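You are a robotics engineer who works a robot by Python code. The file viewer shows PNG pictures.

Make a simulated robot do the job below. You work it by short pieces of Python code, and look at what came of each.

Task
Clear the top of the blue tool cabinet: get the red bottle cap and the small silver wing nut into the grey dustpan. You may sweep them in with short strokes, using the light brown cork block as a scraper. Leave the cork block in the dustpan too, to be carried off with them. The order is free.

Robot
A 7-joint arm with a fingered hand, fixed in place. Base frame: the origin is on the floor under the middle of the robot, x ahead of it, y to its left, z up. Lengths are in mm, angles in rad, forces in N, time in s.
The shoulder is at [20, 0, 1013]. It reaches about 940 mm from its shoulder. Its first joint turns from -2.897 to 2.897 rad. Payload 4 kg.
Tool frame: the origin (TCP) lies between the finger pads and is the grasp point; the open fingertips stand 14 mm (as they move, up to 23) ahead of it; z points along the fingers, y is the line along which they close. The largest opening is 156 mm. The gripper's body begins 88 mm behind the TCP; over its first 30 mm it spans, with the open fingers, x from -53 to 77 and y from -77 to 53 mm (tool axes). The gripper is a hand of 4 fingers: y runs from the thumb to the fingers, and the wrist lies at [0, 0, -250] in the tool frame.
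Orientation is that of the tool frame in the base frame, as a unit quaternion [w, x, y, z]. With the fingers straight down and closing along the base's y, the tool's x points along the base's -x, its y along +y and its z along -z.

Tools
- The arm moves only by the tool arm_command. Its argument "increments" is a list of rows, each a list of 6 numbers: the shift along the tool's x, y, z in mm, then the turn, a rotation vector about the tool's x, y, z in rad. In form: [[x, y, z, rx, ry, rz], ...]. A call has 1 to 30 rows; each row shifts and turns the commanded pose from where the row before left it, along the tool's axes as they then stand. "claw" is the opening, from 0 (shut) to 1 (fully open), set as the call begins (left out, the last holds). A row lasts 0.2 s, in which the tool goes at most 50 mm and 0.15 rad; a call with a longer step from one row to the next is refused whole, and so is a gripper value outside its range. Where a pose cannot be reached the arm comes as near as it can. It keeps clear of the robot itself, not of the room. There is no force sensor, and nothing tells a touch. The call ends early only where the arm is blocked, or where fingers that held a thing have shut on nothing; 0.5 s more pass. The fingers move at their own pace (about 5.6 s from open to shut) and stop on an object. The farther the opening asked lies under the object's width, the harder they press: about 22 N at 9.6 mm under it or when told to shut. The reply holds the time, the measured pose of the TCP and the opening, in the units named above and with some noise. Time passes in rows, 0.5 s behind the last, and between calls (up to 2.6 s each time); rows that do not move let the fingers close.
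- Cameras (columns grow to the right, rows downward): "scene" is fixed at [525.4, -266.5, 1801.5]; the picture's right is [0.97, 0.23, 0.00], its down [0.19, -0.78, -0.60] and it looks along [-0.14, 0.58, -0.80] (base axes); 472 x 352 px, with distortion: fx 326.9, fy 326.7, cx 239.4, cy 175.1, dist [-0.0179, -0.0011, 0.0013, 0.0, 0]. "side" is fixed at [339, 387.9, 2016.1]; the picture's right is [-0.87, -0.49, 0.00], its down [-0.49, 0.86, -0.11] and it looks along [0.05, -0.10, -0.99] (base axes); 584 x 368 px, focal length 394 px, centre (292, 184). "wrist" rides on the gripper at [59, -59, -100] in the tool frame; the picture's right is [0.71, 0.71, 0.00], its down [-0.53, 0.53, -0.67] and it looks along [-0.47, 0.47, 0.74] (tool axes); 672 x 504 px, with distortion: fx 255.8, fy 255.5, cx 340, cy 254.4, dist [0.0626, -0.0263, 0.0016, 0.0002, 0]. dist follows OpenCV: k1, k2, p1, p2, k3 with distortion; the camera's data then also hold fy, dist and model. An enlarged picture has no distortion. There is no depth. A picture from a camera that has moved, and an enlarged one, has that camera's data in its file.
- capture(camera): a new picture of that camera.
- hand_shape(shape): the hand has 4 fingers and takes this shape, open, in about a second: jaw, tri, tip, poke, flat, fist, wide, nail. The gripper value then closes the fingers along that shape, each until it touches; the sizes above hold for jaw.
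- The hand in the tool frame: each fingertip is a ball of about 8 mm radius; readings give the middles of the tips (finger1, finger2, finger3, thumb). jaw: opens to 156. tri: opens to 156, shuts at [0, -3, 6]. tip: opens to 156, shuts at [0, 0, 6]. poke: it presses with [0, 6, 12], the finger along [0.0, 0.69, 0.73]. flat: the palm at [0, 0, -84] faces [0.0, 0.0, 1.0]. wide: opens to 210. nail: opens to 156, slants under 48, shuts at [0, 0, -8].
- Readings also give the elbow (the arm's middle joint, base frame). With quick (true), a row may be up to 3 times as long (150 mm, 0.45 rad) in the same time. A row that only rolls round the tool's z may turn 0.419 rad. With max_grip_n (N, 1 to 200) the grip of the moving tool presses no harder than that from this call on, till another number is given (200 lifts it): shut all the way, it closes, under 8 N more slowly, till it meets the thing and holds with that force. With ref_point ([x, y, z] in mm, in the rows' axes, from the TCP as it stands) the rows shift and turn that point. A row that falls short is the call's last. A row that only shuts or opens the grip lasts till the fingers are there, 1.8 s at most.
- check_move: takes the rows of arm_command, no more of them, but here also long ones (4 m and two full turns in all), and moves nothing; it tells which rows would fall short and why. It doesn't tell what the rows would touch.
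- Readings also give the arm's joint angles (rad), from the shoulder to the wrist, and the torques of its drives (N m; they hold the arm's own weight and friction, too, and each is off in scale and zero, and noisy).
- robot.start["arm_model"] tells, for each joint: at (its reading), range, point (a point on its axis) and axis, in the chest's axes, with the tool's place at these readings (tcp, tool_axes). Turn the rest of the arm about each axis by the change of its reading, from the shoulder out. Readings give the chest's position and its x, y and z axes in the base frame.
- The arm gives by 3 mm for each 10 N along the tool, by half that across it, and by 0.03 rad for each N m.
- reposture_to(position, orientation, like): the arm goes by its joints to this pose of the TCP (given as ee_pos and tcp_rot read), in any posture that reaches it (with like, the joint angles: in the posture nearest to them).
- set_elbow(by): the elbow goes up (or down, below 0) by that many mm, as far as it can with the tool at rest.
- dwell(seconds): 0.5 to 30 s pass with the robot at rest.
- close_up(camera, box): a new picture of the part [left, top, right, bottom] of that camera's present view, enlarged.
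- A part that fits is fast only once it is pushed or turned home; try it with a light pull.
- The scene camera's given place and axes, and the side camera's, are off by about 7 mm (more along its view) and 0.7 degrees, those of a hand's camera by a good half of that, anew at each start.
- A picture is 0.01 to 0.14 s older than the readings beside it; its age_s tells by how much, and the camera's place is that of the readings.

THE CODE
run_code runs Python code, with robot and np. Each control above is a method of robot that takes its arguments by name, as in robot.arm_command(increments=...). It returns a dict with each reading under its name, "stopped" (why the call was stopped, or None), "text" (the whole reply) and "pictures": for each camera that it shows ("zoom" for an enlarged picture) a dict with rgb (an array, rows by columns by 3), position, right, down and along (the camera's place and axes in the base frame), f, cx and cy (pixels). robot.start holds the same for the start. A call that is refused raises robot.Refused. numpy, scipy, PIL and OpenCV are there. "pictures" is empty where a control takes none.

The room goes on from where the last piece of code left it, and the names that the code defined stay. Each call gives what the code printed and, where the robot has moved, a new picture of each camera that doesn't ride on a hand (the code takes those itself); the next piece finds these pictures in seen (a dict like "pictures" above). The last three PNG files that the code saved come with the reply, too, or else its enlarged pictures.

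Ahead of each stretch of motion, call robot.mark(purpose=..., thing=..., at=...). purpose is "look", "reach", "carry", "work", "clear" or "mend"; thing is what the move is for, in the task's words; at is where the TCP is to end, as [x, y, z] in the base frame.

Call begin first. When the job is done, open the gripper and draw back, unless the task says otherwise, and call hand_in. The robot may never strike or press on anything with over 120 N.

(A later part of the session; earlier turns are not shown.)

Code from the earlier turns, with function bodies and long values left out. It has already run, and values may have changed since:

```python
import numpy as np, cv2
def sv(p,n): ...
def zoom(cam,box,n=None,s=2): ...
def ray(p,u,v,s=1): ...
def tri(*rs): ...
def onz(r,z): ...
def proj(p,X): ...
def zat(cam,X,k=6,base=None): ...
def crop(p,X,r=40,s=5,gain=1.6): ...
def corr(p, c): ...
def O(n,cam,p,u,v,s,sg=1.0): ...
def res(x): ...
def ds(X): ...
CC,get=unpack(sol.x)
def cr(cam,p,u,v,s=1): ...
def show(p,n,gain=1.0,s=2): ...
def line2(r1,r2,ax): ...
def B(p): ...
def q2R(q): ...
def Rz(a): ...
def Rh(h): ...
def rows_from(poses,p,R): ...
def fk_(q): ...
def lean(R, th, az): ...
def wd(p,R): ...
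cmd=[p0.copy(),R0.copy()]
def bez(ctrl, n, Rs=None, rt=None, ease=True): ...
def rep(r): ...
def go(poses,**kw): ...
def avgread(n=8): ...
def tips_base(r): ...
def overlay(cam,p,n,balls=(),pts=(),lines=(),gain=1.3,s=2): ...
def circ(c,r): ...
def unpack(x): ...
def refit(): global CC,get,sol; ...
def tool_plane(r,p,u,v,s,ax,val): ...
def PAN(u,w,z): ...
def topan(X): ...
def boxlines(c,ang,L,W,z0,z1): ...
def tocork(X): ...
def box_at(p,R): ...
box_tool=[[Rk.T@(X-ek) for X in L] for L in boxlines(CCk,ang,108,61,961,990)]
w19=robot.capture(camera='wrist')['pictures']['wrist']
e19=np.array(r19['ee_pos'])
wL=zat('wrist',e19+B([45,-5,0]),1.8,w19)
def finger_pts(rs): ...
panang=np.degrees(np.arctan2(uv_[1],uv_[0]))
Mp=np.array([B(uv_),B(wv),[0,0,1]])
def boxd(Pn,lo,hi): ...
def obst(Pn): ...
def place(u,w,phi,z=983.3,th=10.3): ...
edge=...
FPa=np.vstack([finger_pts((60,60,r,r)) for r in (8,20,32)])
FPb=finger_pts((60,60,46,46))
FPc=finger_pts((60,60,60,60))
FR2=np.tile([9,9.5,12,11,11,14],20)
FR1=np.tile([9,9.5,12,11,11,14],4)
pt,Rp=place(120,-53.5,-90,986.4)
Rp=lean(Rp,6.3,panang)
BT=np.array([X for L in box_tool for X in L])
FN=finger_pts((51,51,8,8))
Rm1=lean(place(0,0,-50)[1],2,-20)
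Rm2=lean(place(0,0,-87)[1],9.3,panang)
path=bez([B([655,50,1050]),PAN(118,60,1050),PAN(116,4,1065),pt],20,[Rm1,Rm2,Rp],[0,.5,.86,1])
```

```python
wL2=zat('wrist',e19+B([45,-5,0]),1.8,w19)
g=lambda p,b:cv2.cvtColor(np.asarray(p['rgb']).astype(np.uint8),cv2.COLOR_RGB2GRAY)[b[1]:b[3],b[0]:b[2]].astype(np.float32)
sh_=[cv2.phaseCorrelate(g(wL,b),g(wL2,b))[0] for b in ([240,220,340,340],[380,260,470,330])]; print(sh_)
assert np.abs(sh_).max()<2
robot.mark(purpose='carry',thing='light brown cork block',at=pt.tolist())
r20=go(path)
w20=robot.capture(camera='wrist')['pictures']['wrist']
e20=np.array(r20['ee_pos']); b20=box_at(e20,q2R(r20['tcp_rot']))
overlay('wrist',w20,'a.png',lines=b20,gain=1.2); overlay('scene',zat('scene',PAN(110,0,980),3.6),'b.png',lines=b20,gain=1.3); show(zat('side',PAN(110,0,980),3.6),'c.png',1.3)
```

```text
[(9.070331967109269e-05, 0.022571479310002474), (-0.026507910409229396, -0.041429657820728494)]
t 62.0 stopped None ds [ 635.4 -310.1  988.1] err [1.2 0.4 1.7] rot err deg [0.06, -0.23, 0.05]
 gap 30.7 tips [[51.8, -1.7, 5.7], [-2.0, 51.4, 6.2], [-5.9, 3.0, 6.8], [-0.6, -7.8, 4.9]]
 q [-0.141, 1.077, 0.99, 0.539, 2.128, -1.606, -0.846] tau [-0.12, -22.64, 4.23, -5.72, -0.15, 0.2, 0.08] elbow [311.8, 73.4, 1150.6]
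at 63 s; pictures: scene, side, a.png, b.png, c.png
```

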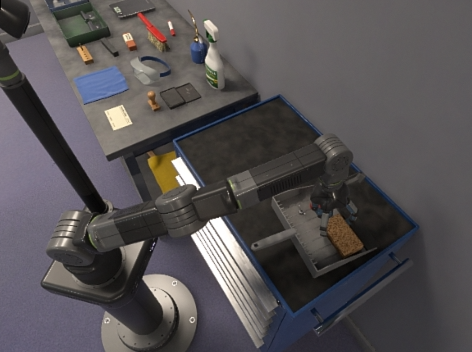

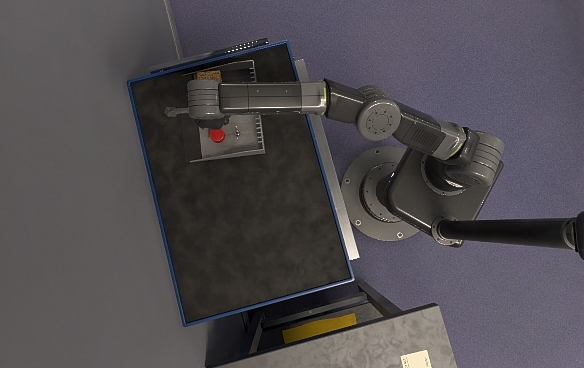

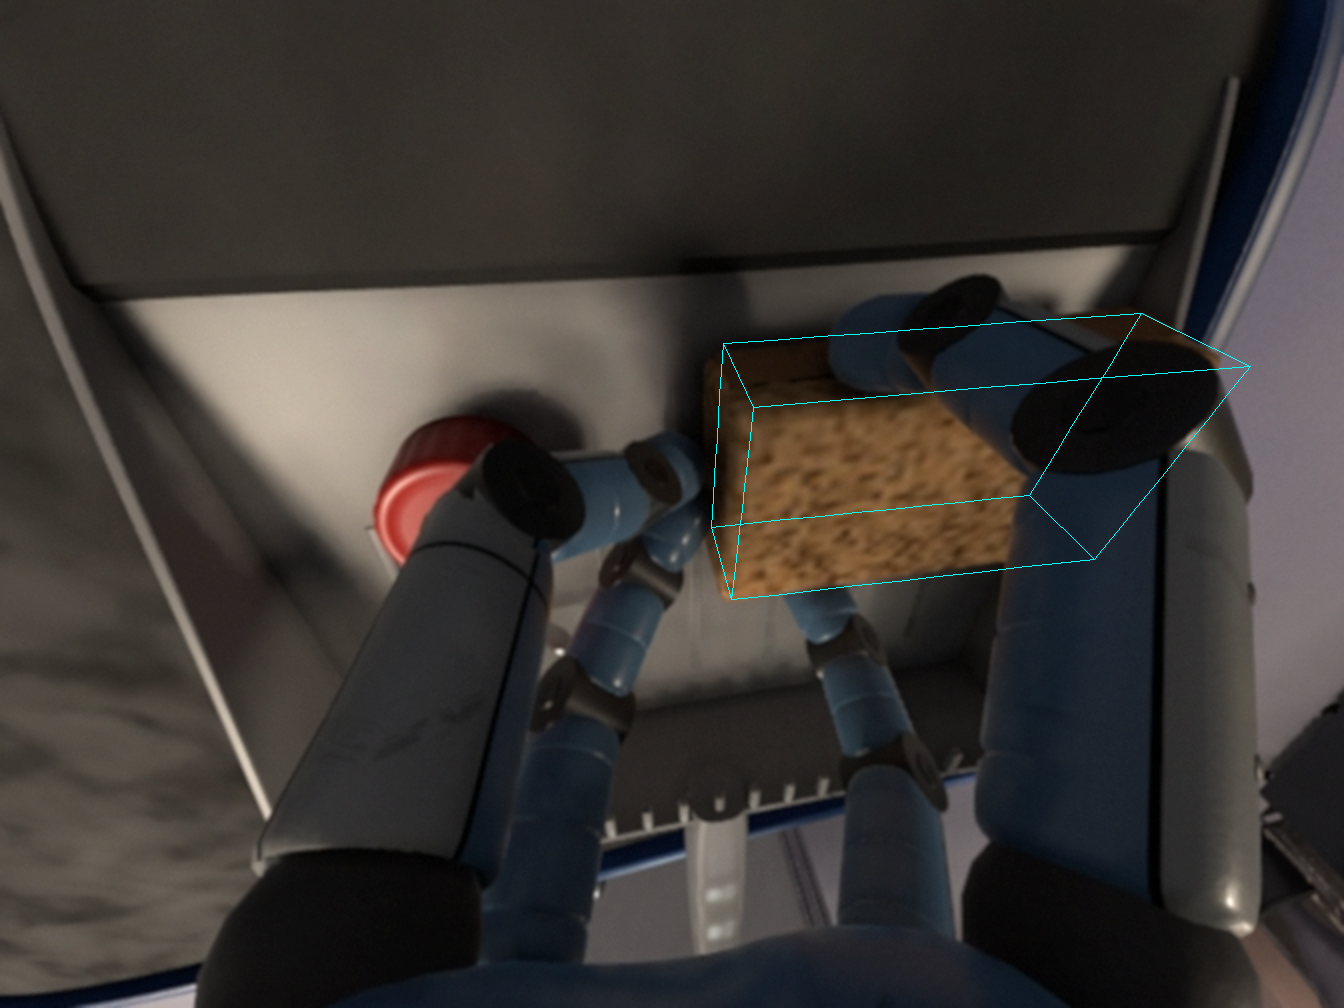

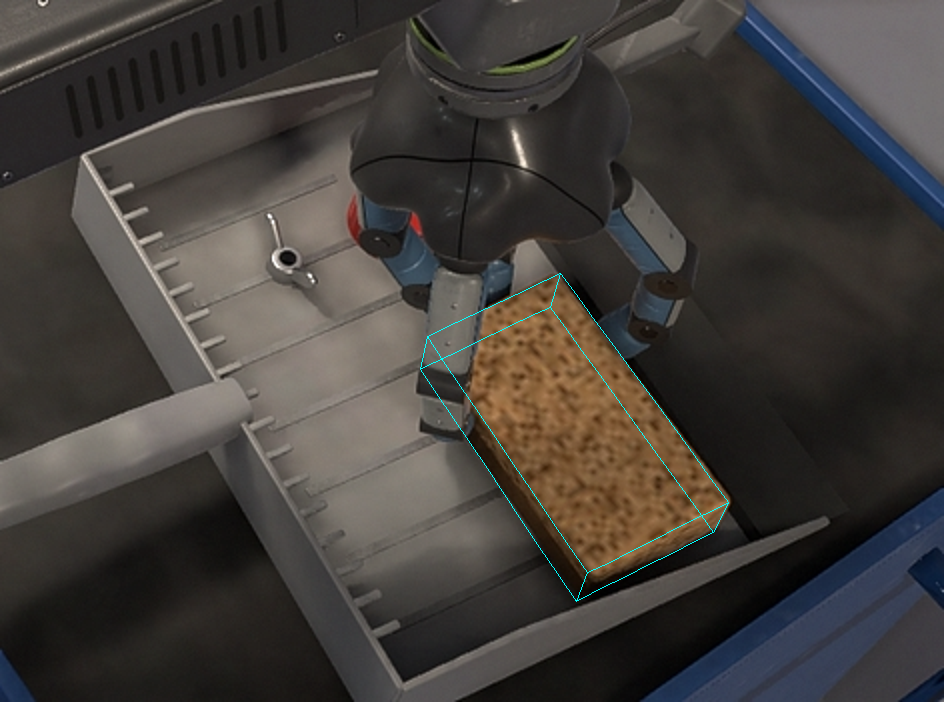

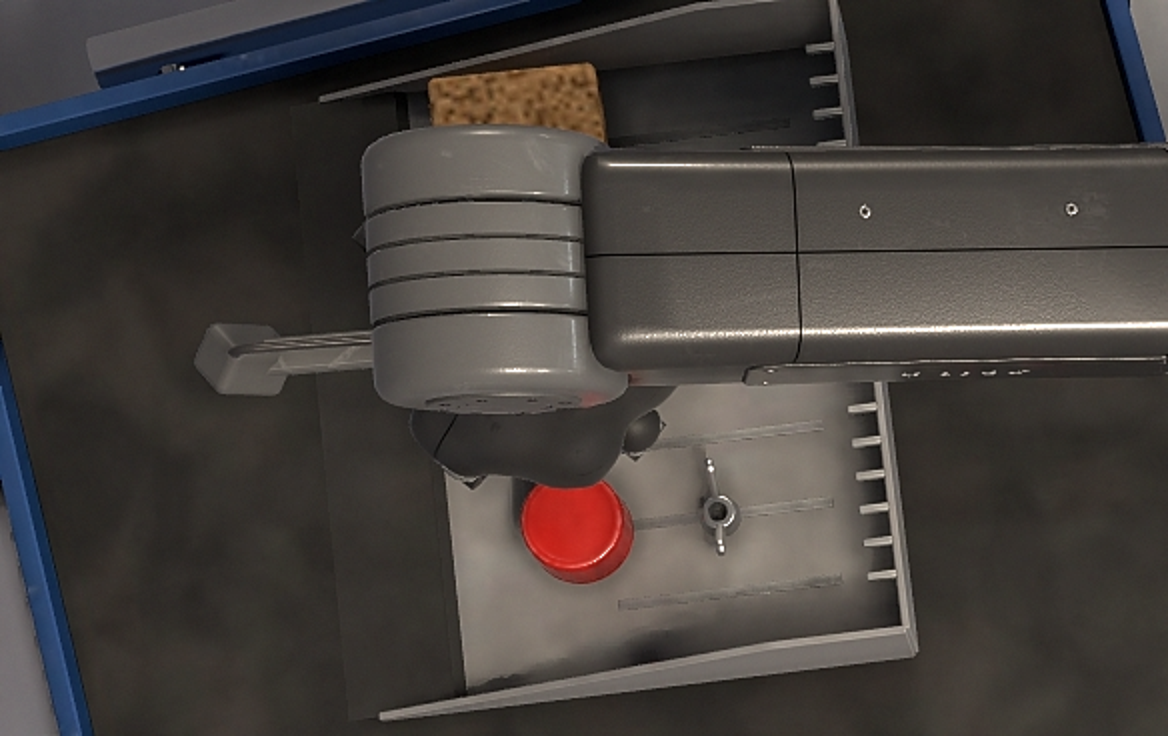

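```python
end=PAN(55,45,1120)
sink=[(cmd[0]-[0,0,0.6*i],cmd[1]) for i in (1,2,3)]
save=list(cmd); cmd[0]=sink[-1][0]
out=bez([PAN(121,6,1050),PAN(112,10,1075),end],9,[lean(place(0,0,-90)[1],10.5,panang),lean(place(0,0,-82)[1],10.5,panang)],[0,.3,1]); cmd[:]=save
print([(topan(p).round().tolist(),wd(p,R)) for p,R in out])
c=robot.check_move(increments=rows_from(sink+out,*cmd))['text']; assert 'every row' in c,c
robot.mark(purpose='clear',thing='light brown cork block',at=end.tolist())
r21=go(sink,claw=106/156)
ft=np.array(r21['fingertips'])
if min(ft[0,0],ft[1,1])>53.3:
    r22=go(out)
show(robot.capture(camera='wrist')['pictures']['wrist'],'a.png',1.2); show(zat('scene',PAN(110,0,980),3.2),'b.png',1.3); zoom('side',[150,45,340,170],'c.png');
```

```text
[([120.0, 8.0, 993.0], 683.6), ([120.0, 8.0, 1009.0], 683.3), ([118.0, 8.0, 1030.0], 681.8), ([112.0, 11.0, 1054.0], 682.8), ([101.0, 18.0, 1075.0], 679.4), ([86.0, 26.0, 1092.0], 672.0), ([72.0, 34.0, 1106.0], 663.9), ([61.0, 41.0, 1115.0], 657.4), ([55.0, 45.0, 1120.0], 653.7)]
t 66.8 stopped None ds [ 632.5 -309.4  990.5] err [-1.4 -1.1  5.9] rot err deg [0.58, 0.79, 0.3]
 gap 109.2 tips [[61.0, -0.1, 5.5], [-0.2, 61.5, 6.1], [-66.7, -0.7, 4.7], [0.2, -60.8, 5.9]]
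 q [-0.147, 1.08, 0.995, 0.517, 2.135, -1.628, -0.862] tau [-0.75, -14.01, 2.34, -3.06, -0.29, 0.6, 0.05] elbow [306.8, 74.9, 1149.5]
t 69.2 stopped None ds [ 576.3 -263.2 1118.1] err [ 0.4  1.4 -1.9] rot err deg [-0.09, 0.01, 0.12]
 gap 106.3 tips [[61.0, -0.1, 5.5], [-0.2, 61.5, 6.1], [-60.2, -0.2, 7.3], [0.2, -60.8, 5.9]]
 q [0.103, 0.742, 1.157, 0.908, 2.251, -1.621, -0.85] tau [-0.25, -17.19, 4.96, -6.79, -0.1, 0.16, 0.03] elbow [251.2, 13.0, 1243.2]
at 69 s; pictures: scene, side, a.png, b.png, c.png
```

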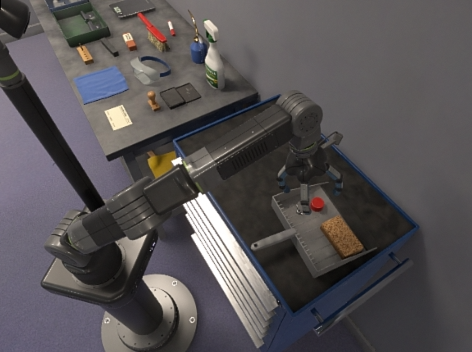

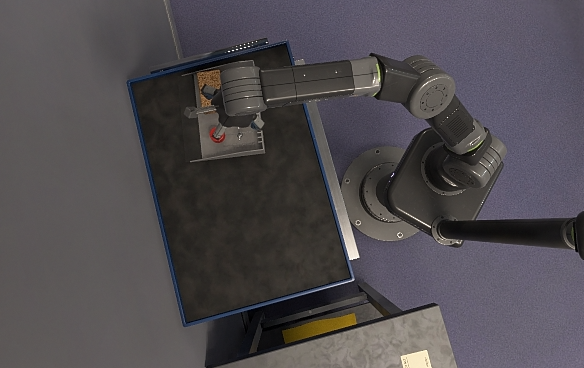

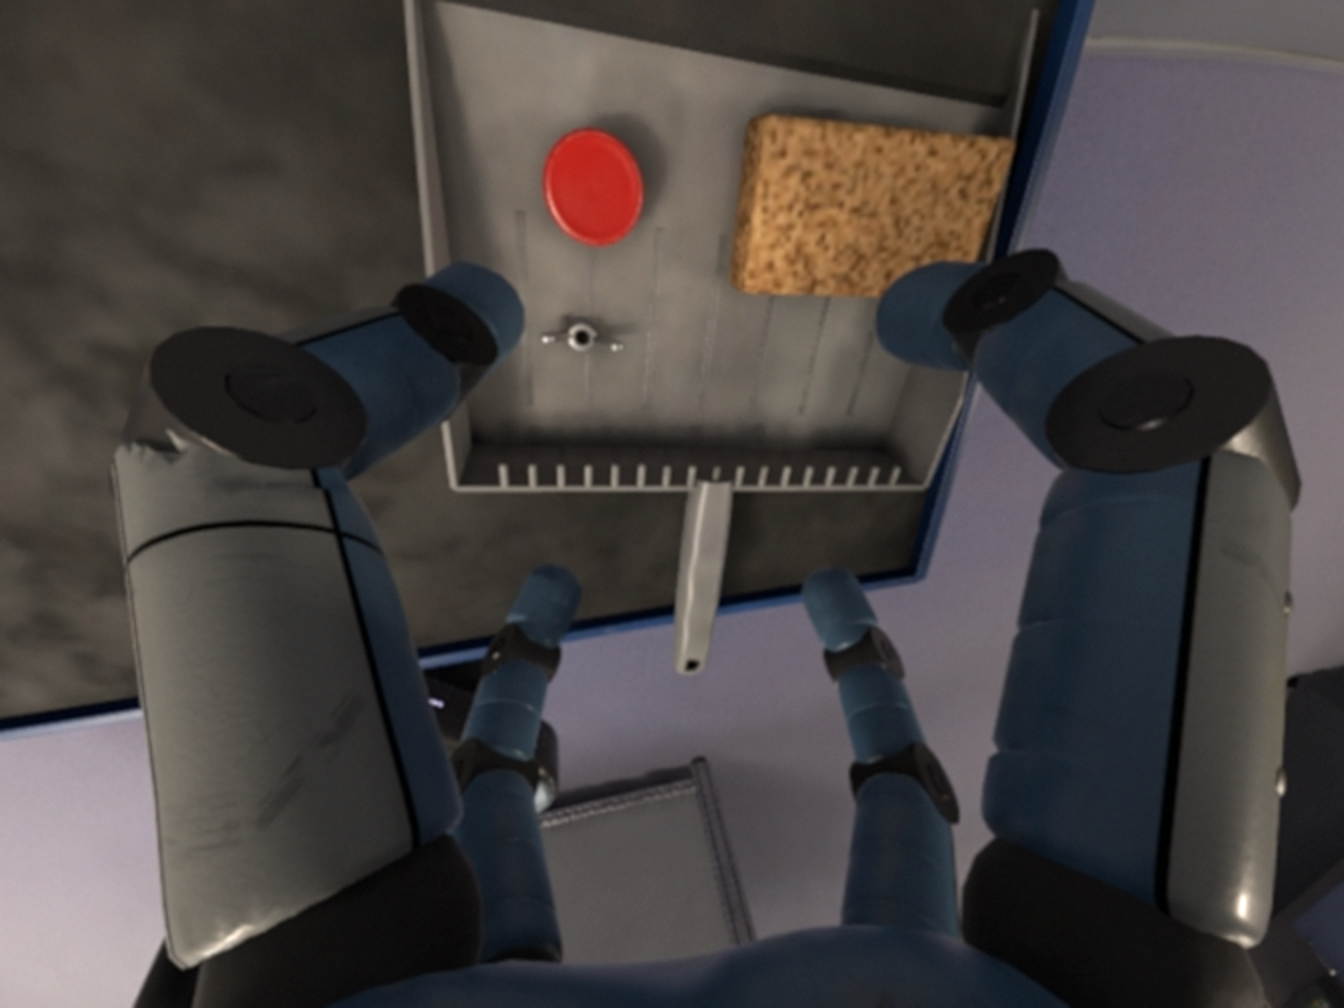

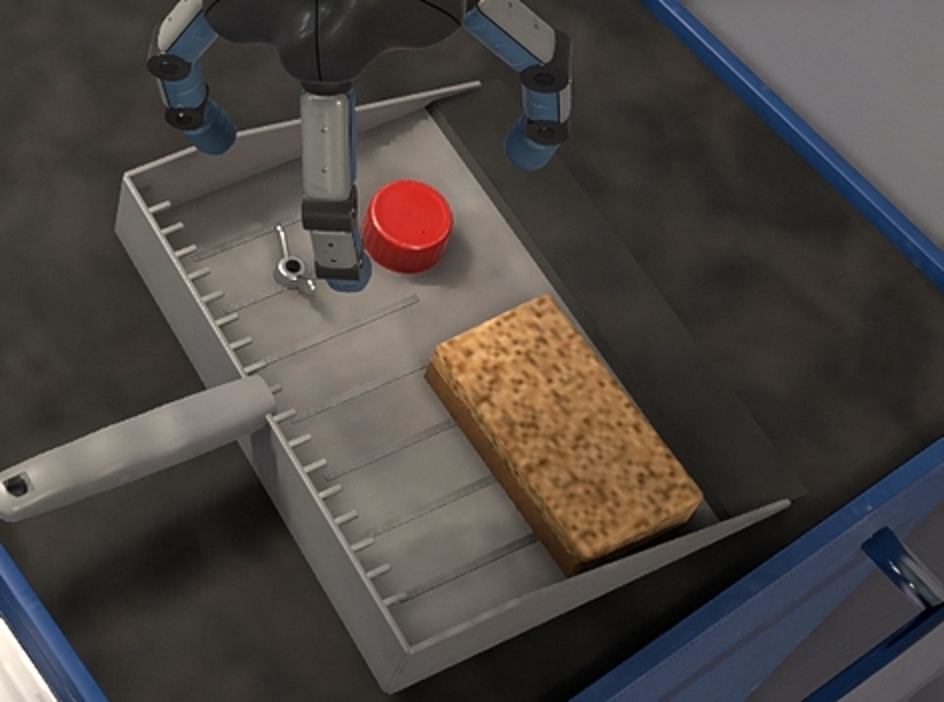

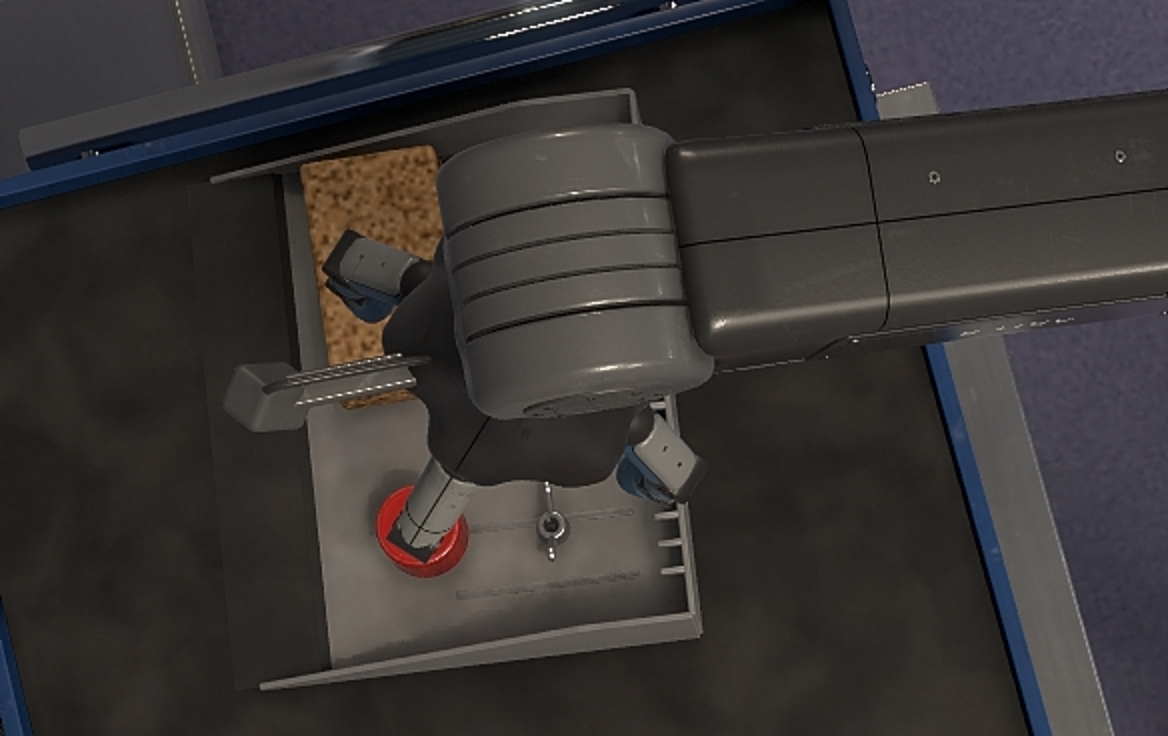

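```python
sZ=zoom('side',[150,45,340,170]); cZ=zat('scene',PAN(110,0,980),3.2); wZ=robot.capture(camera='wrist')['pictures']['wrist']
print('nut',topan(tri(cr('side',sZ,551,525,2),cr('scene',cZ,292,266,2),cr('wrist',wZ,581,337,2))[0]))
print('cap',topan(tri(cr('scene',cZ,410,214,2),cr('wrist',wZ,593,187,2))[0]))
print('cork top corners',[topan(onz(cr('scene',cZ,*uv,2),993.5)) for uv in [(435,347),(547,295),(702,496),(584,560)]])
print('pan tips shift',[(onz(cr('side',sZ,*uv,2),963.5)-get(k))[:2] for k,uv in (('pan_tipL',(261,687)),('pan_tipR',(212,179)))])
show(cZ,'a.png',1.3)
```

```text
nut [ 61.1  65.1 973.5]
cap [119.7  61.7 984.3]
cork top corners [array([ 89.1,  -6. , 993.5]), array([149.2,  -4.3, 993.5]), array([ 153.7, -111.5,  993.5]), array([  91.8, -114.7,  993.5])]
pan tips shift [array([-0.8,  0. ]), array([-0.1, -0. ])]
at 69 s; pictures: a.png
```

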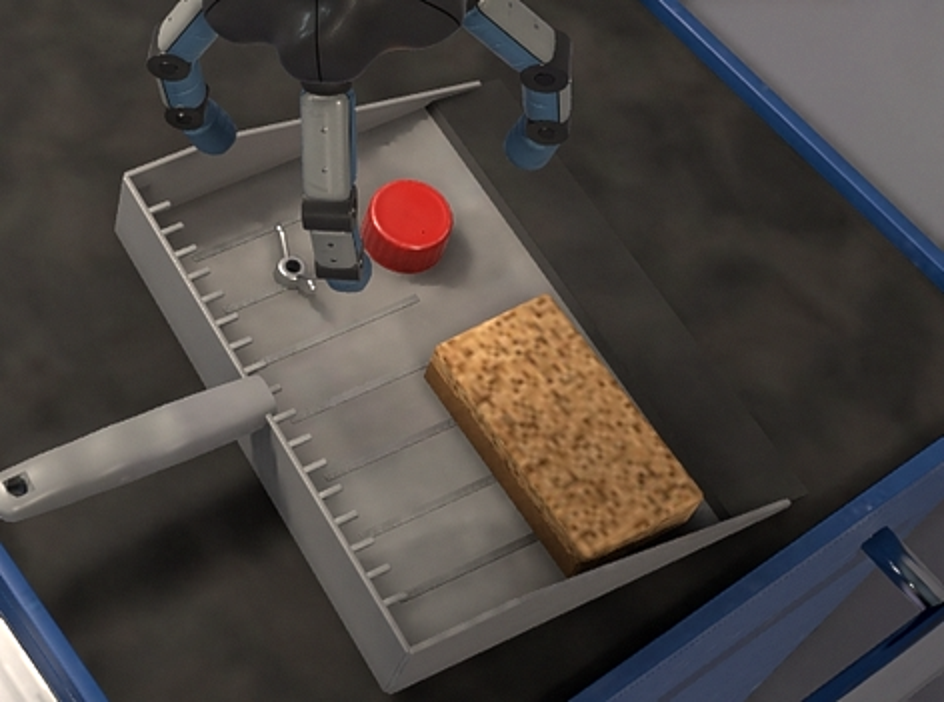

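Request:
hand_in()

```text
Handed in.
```

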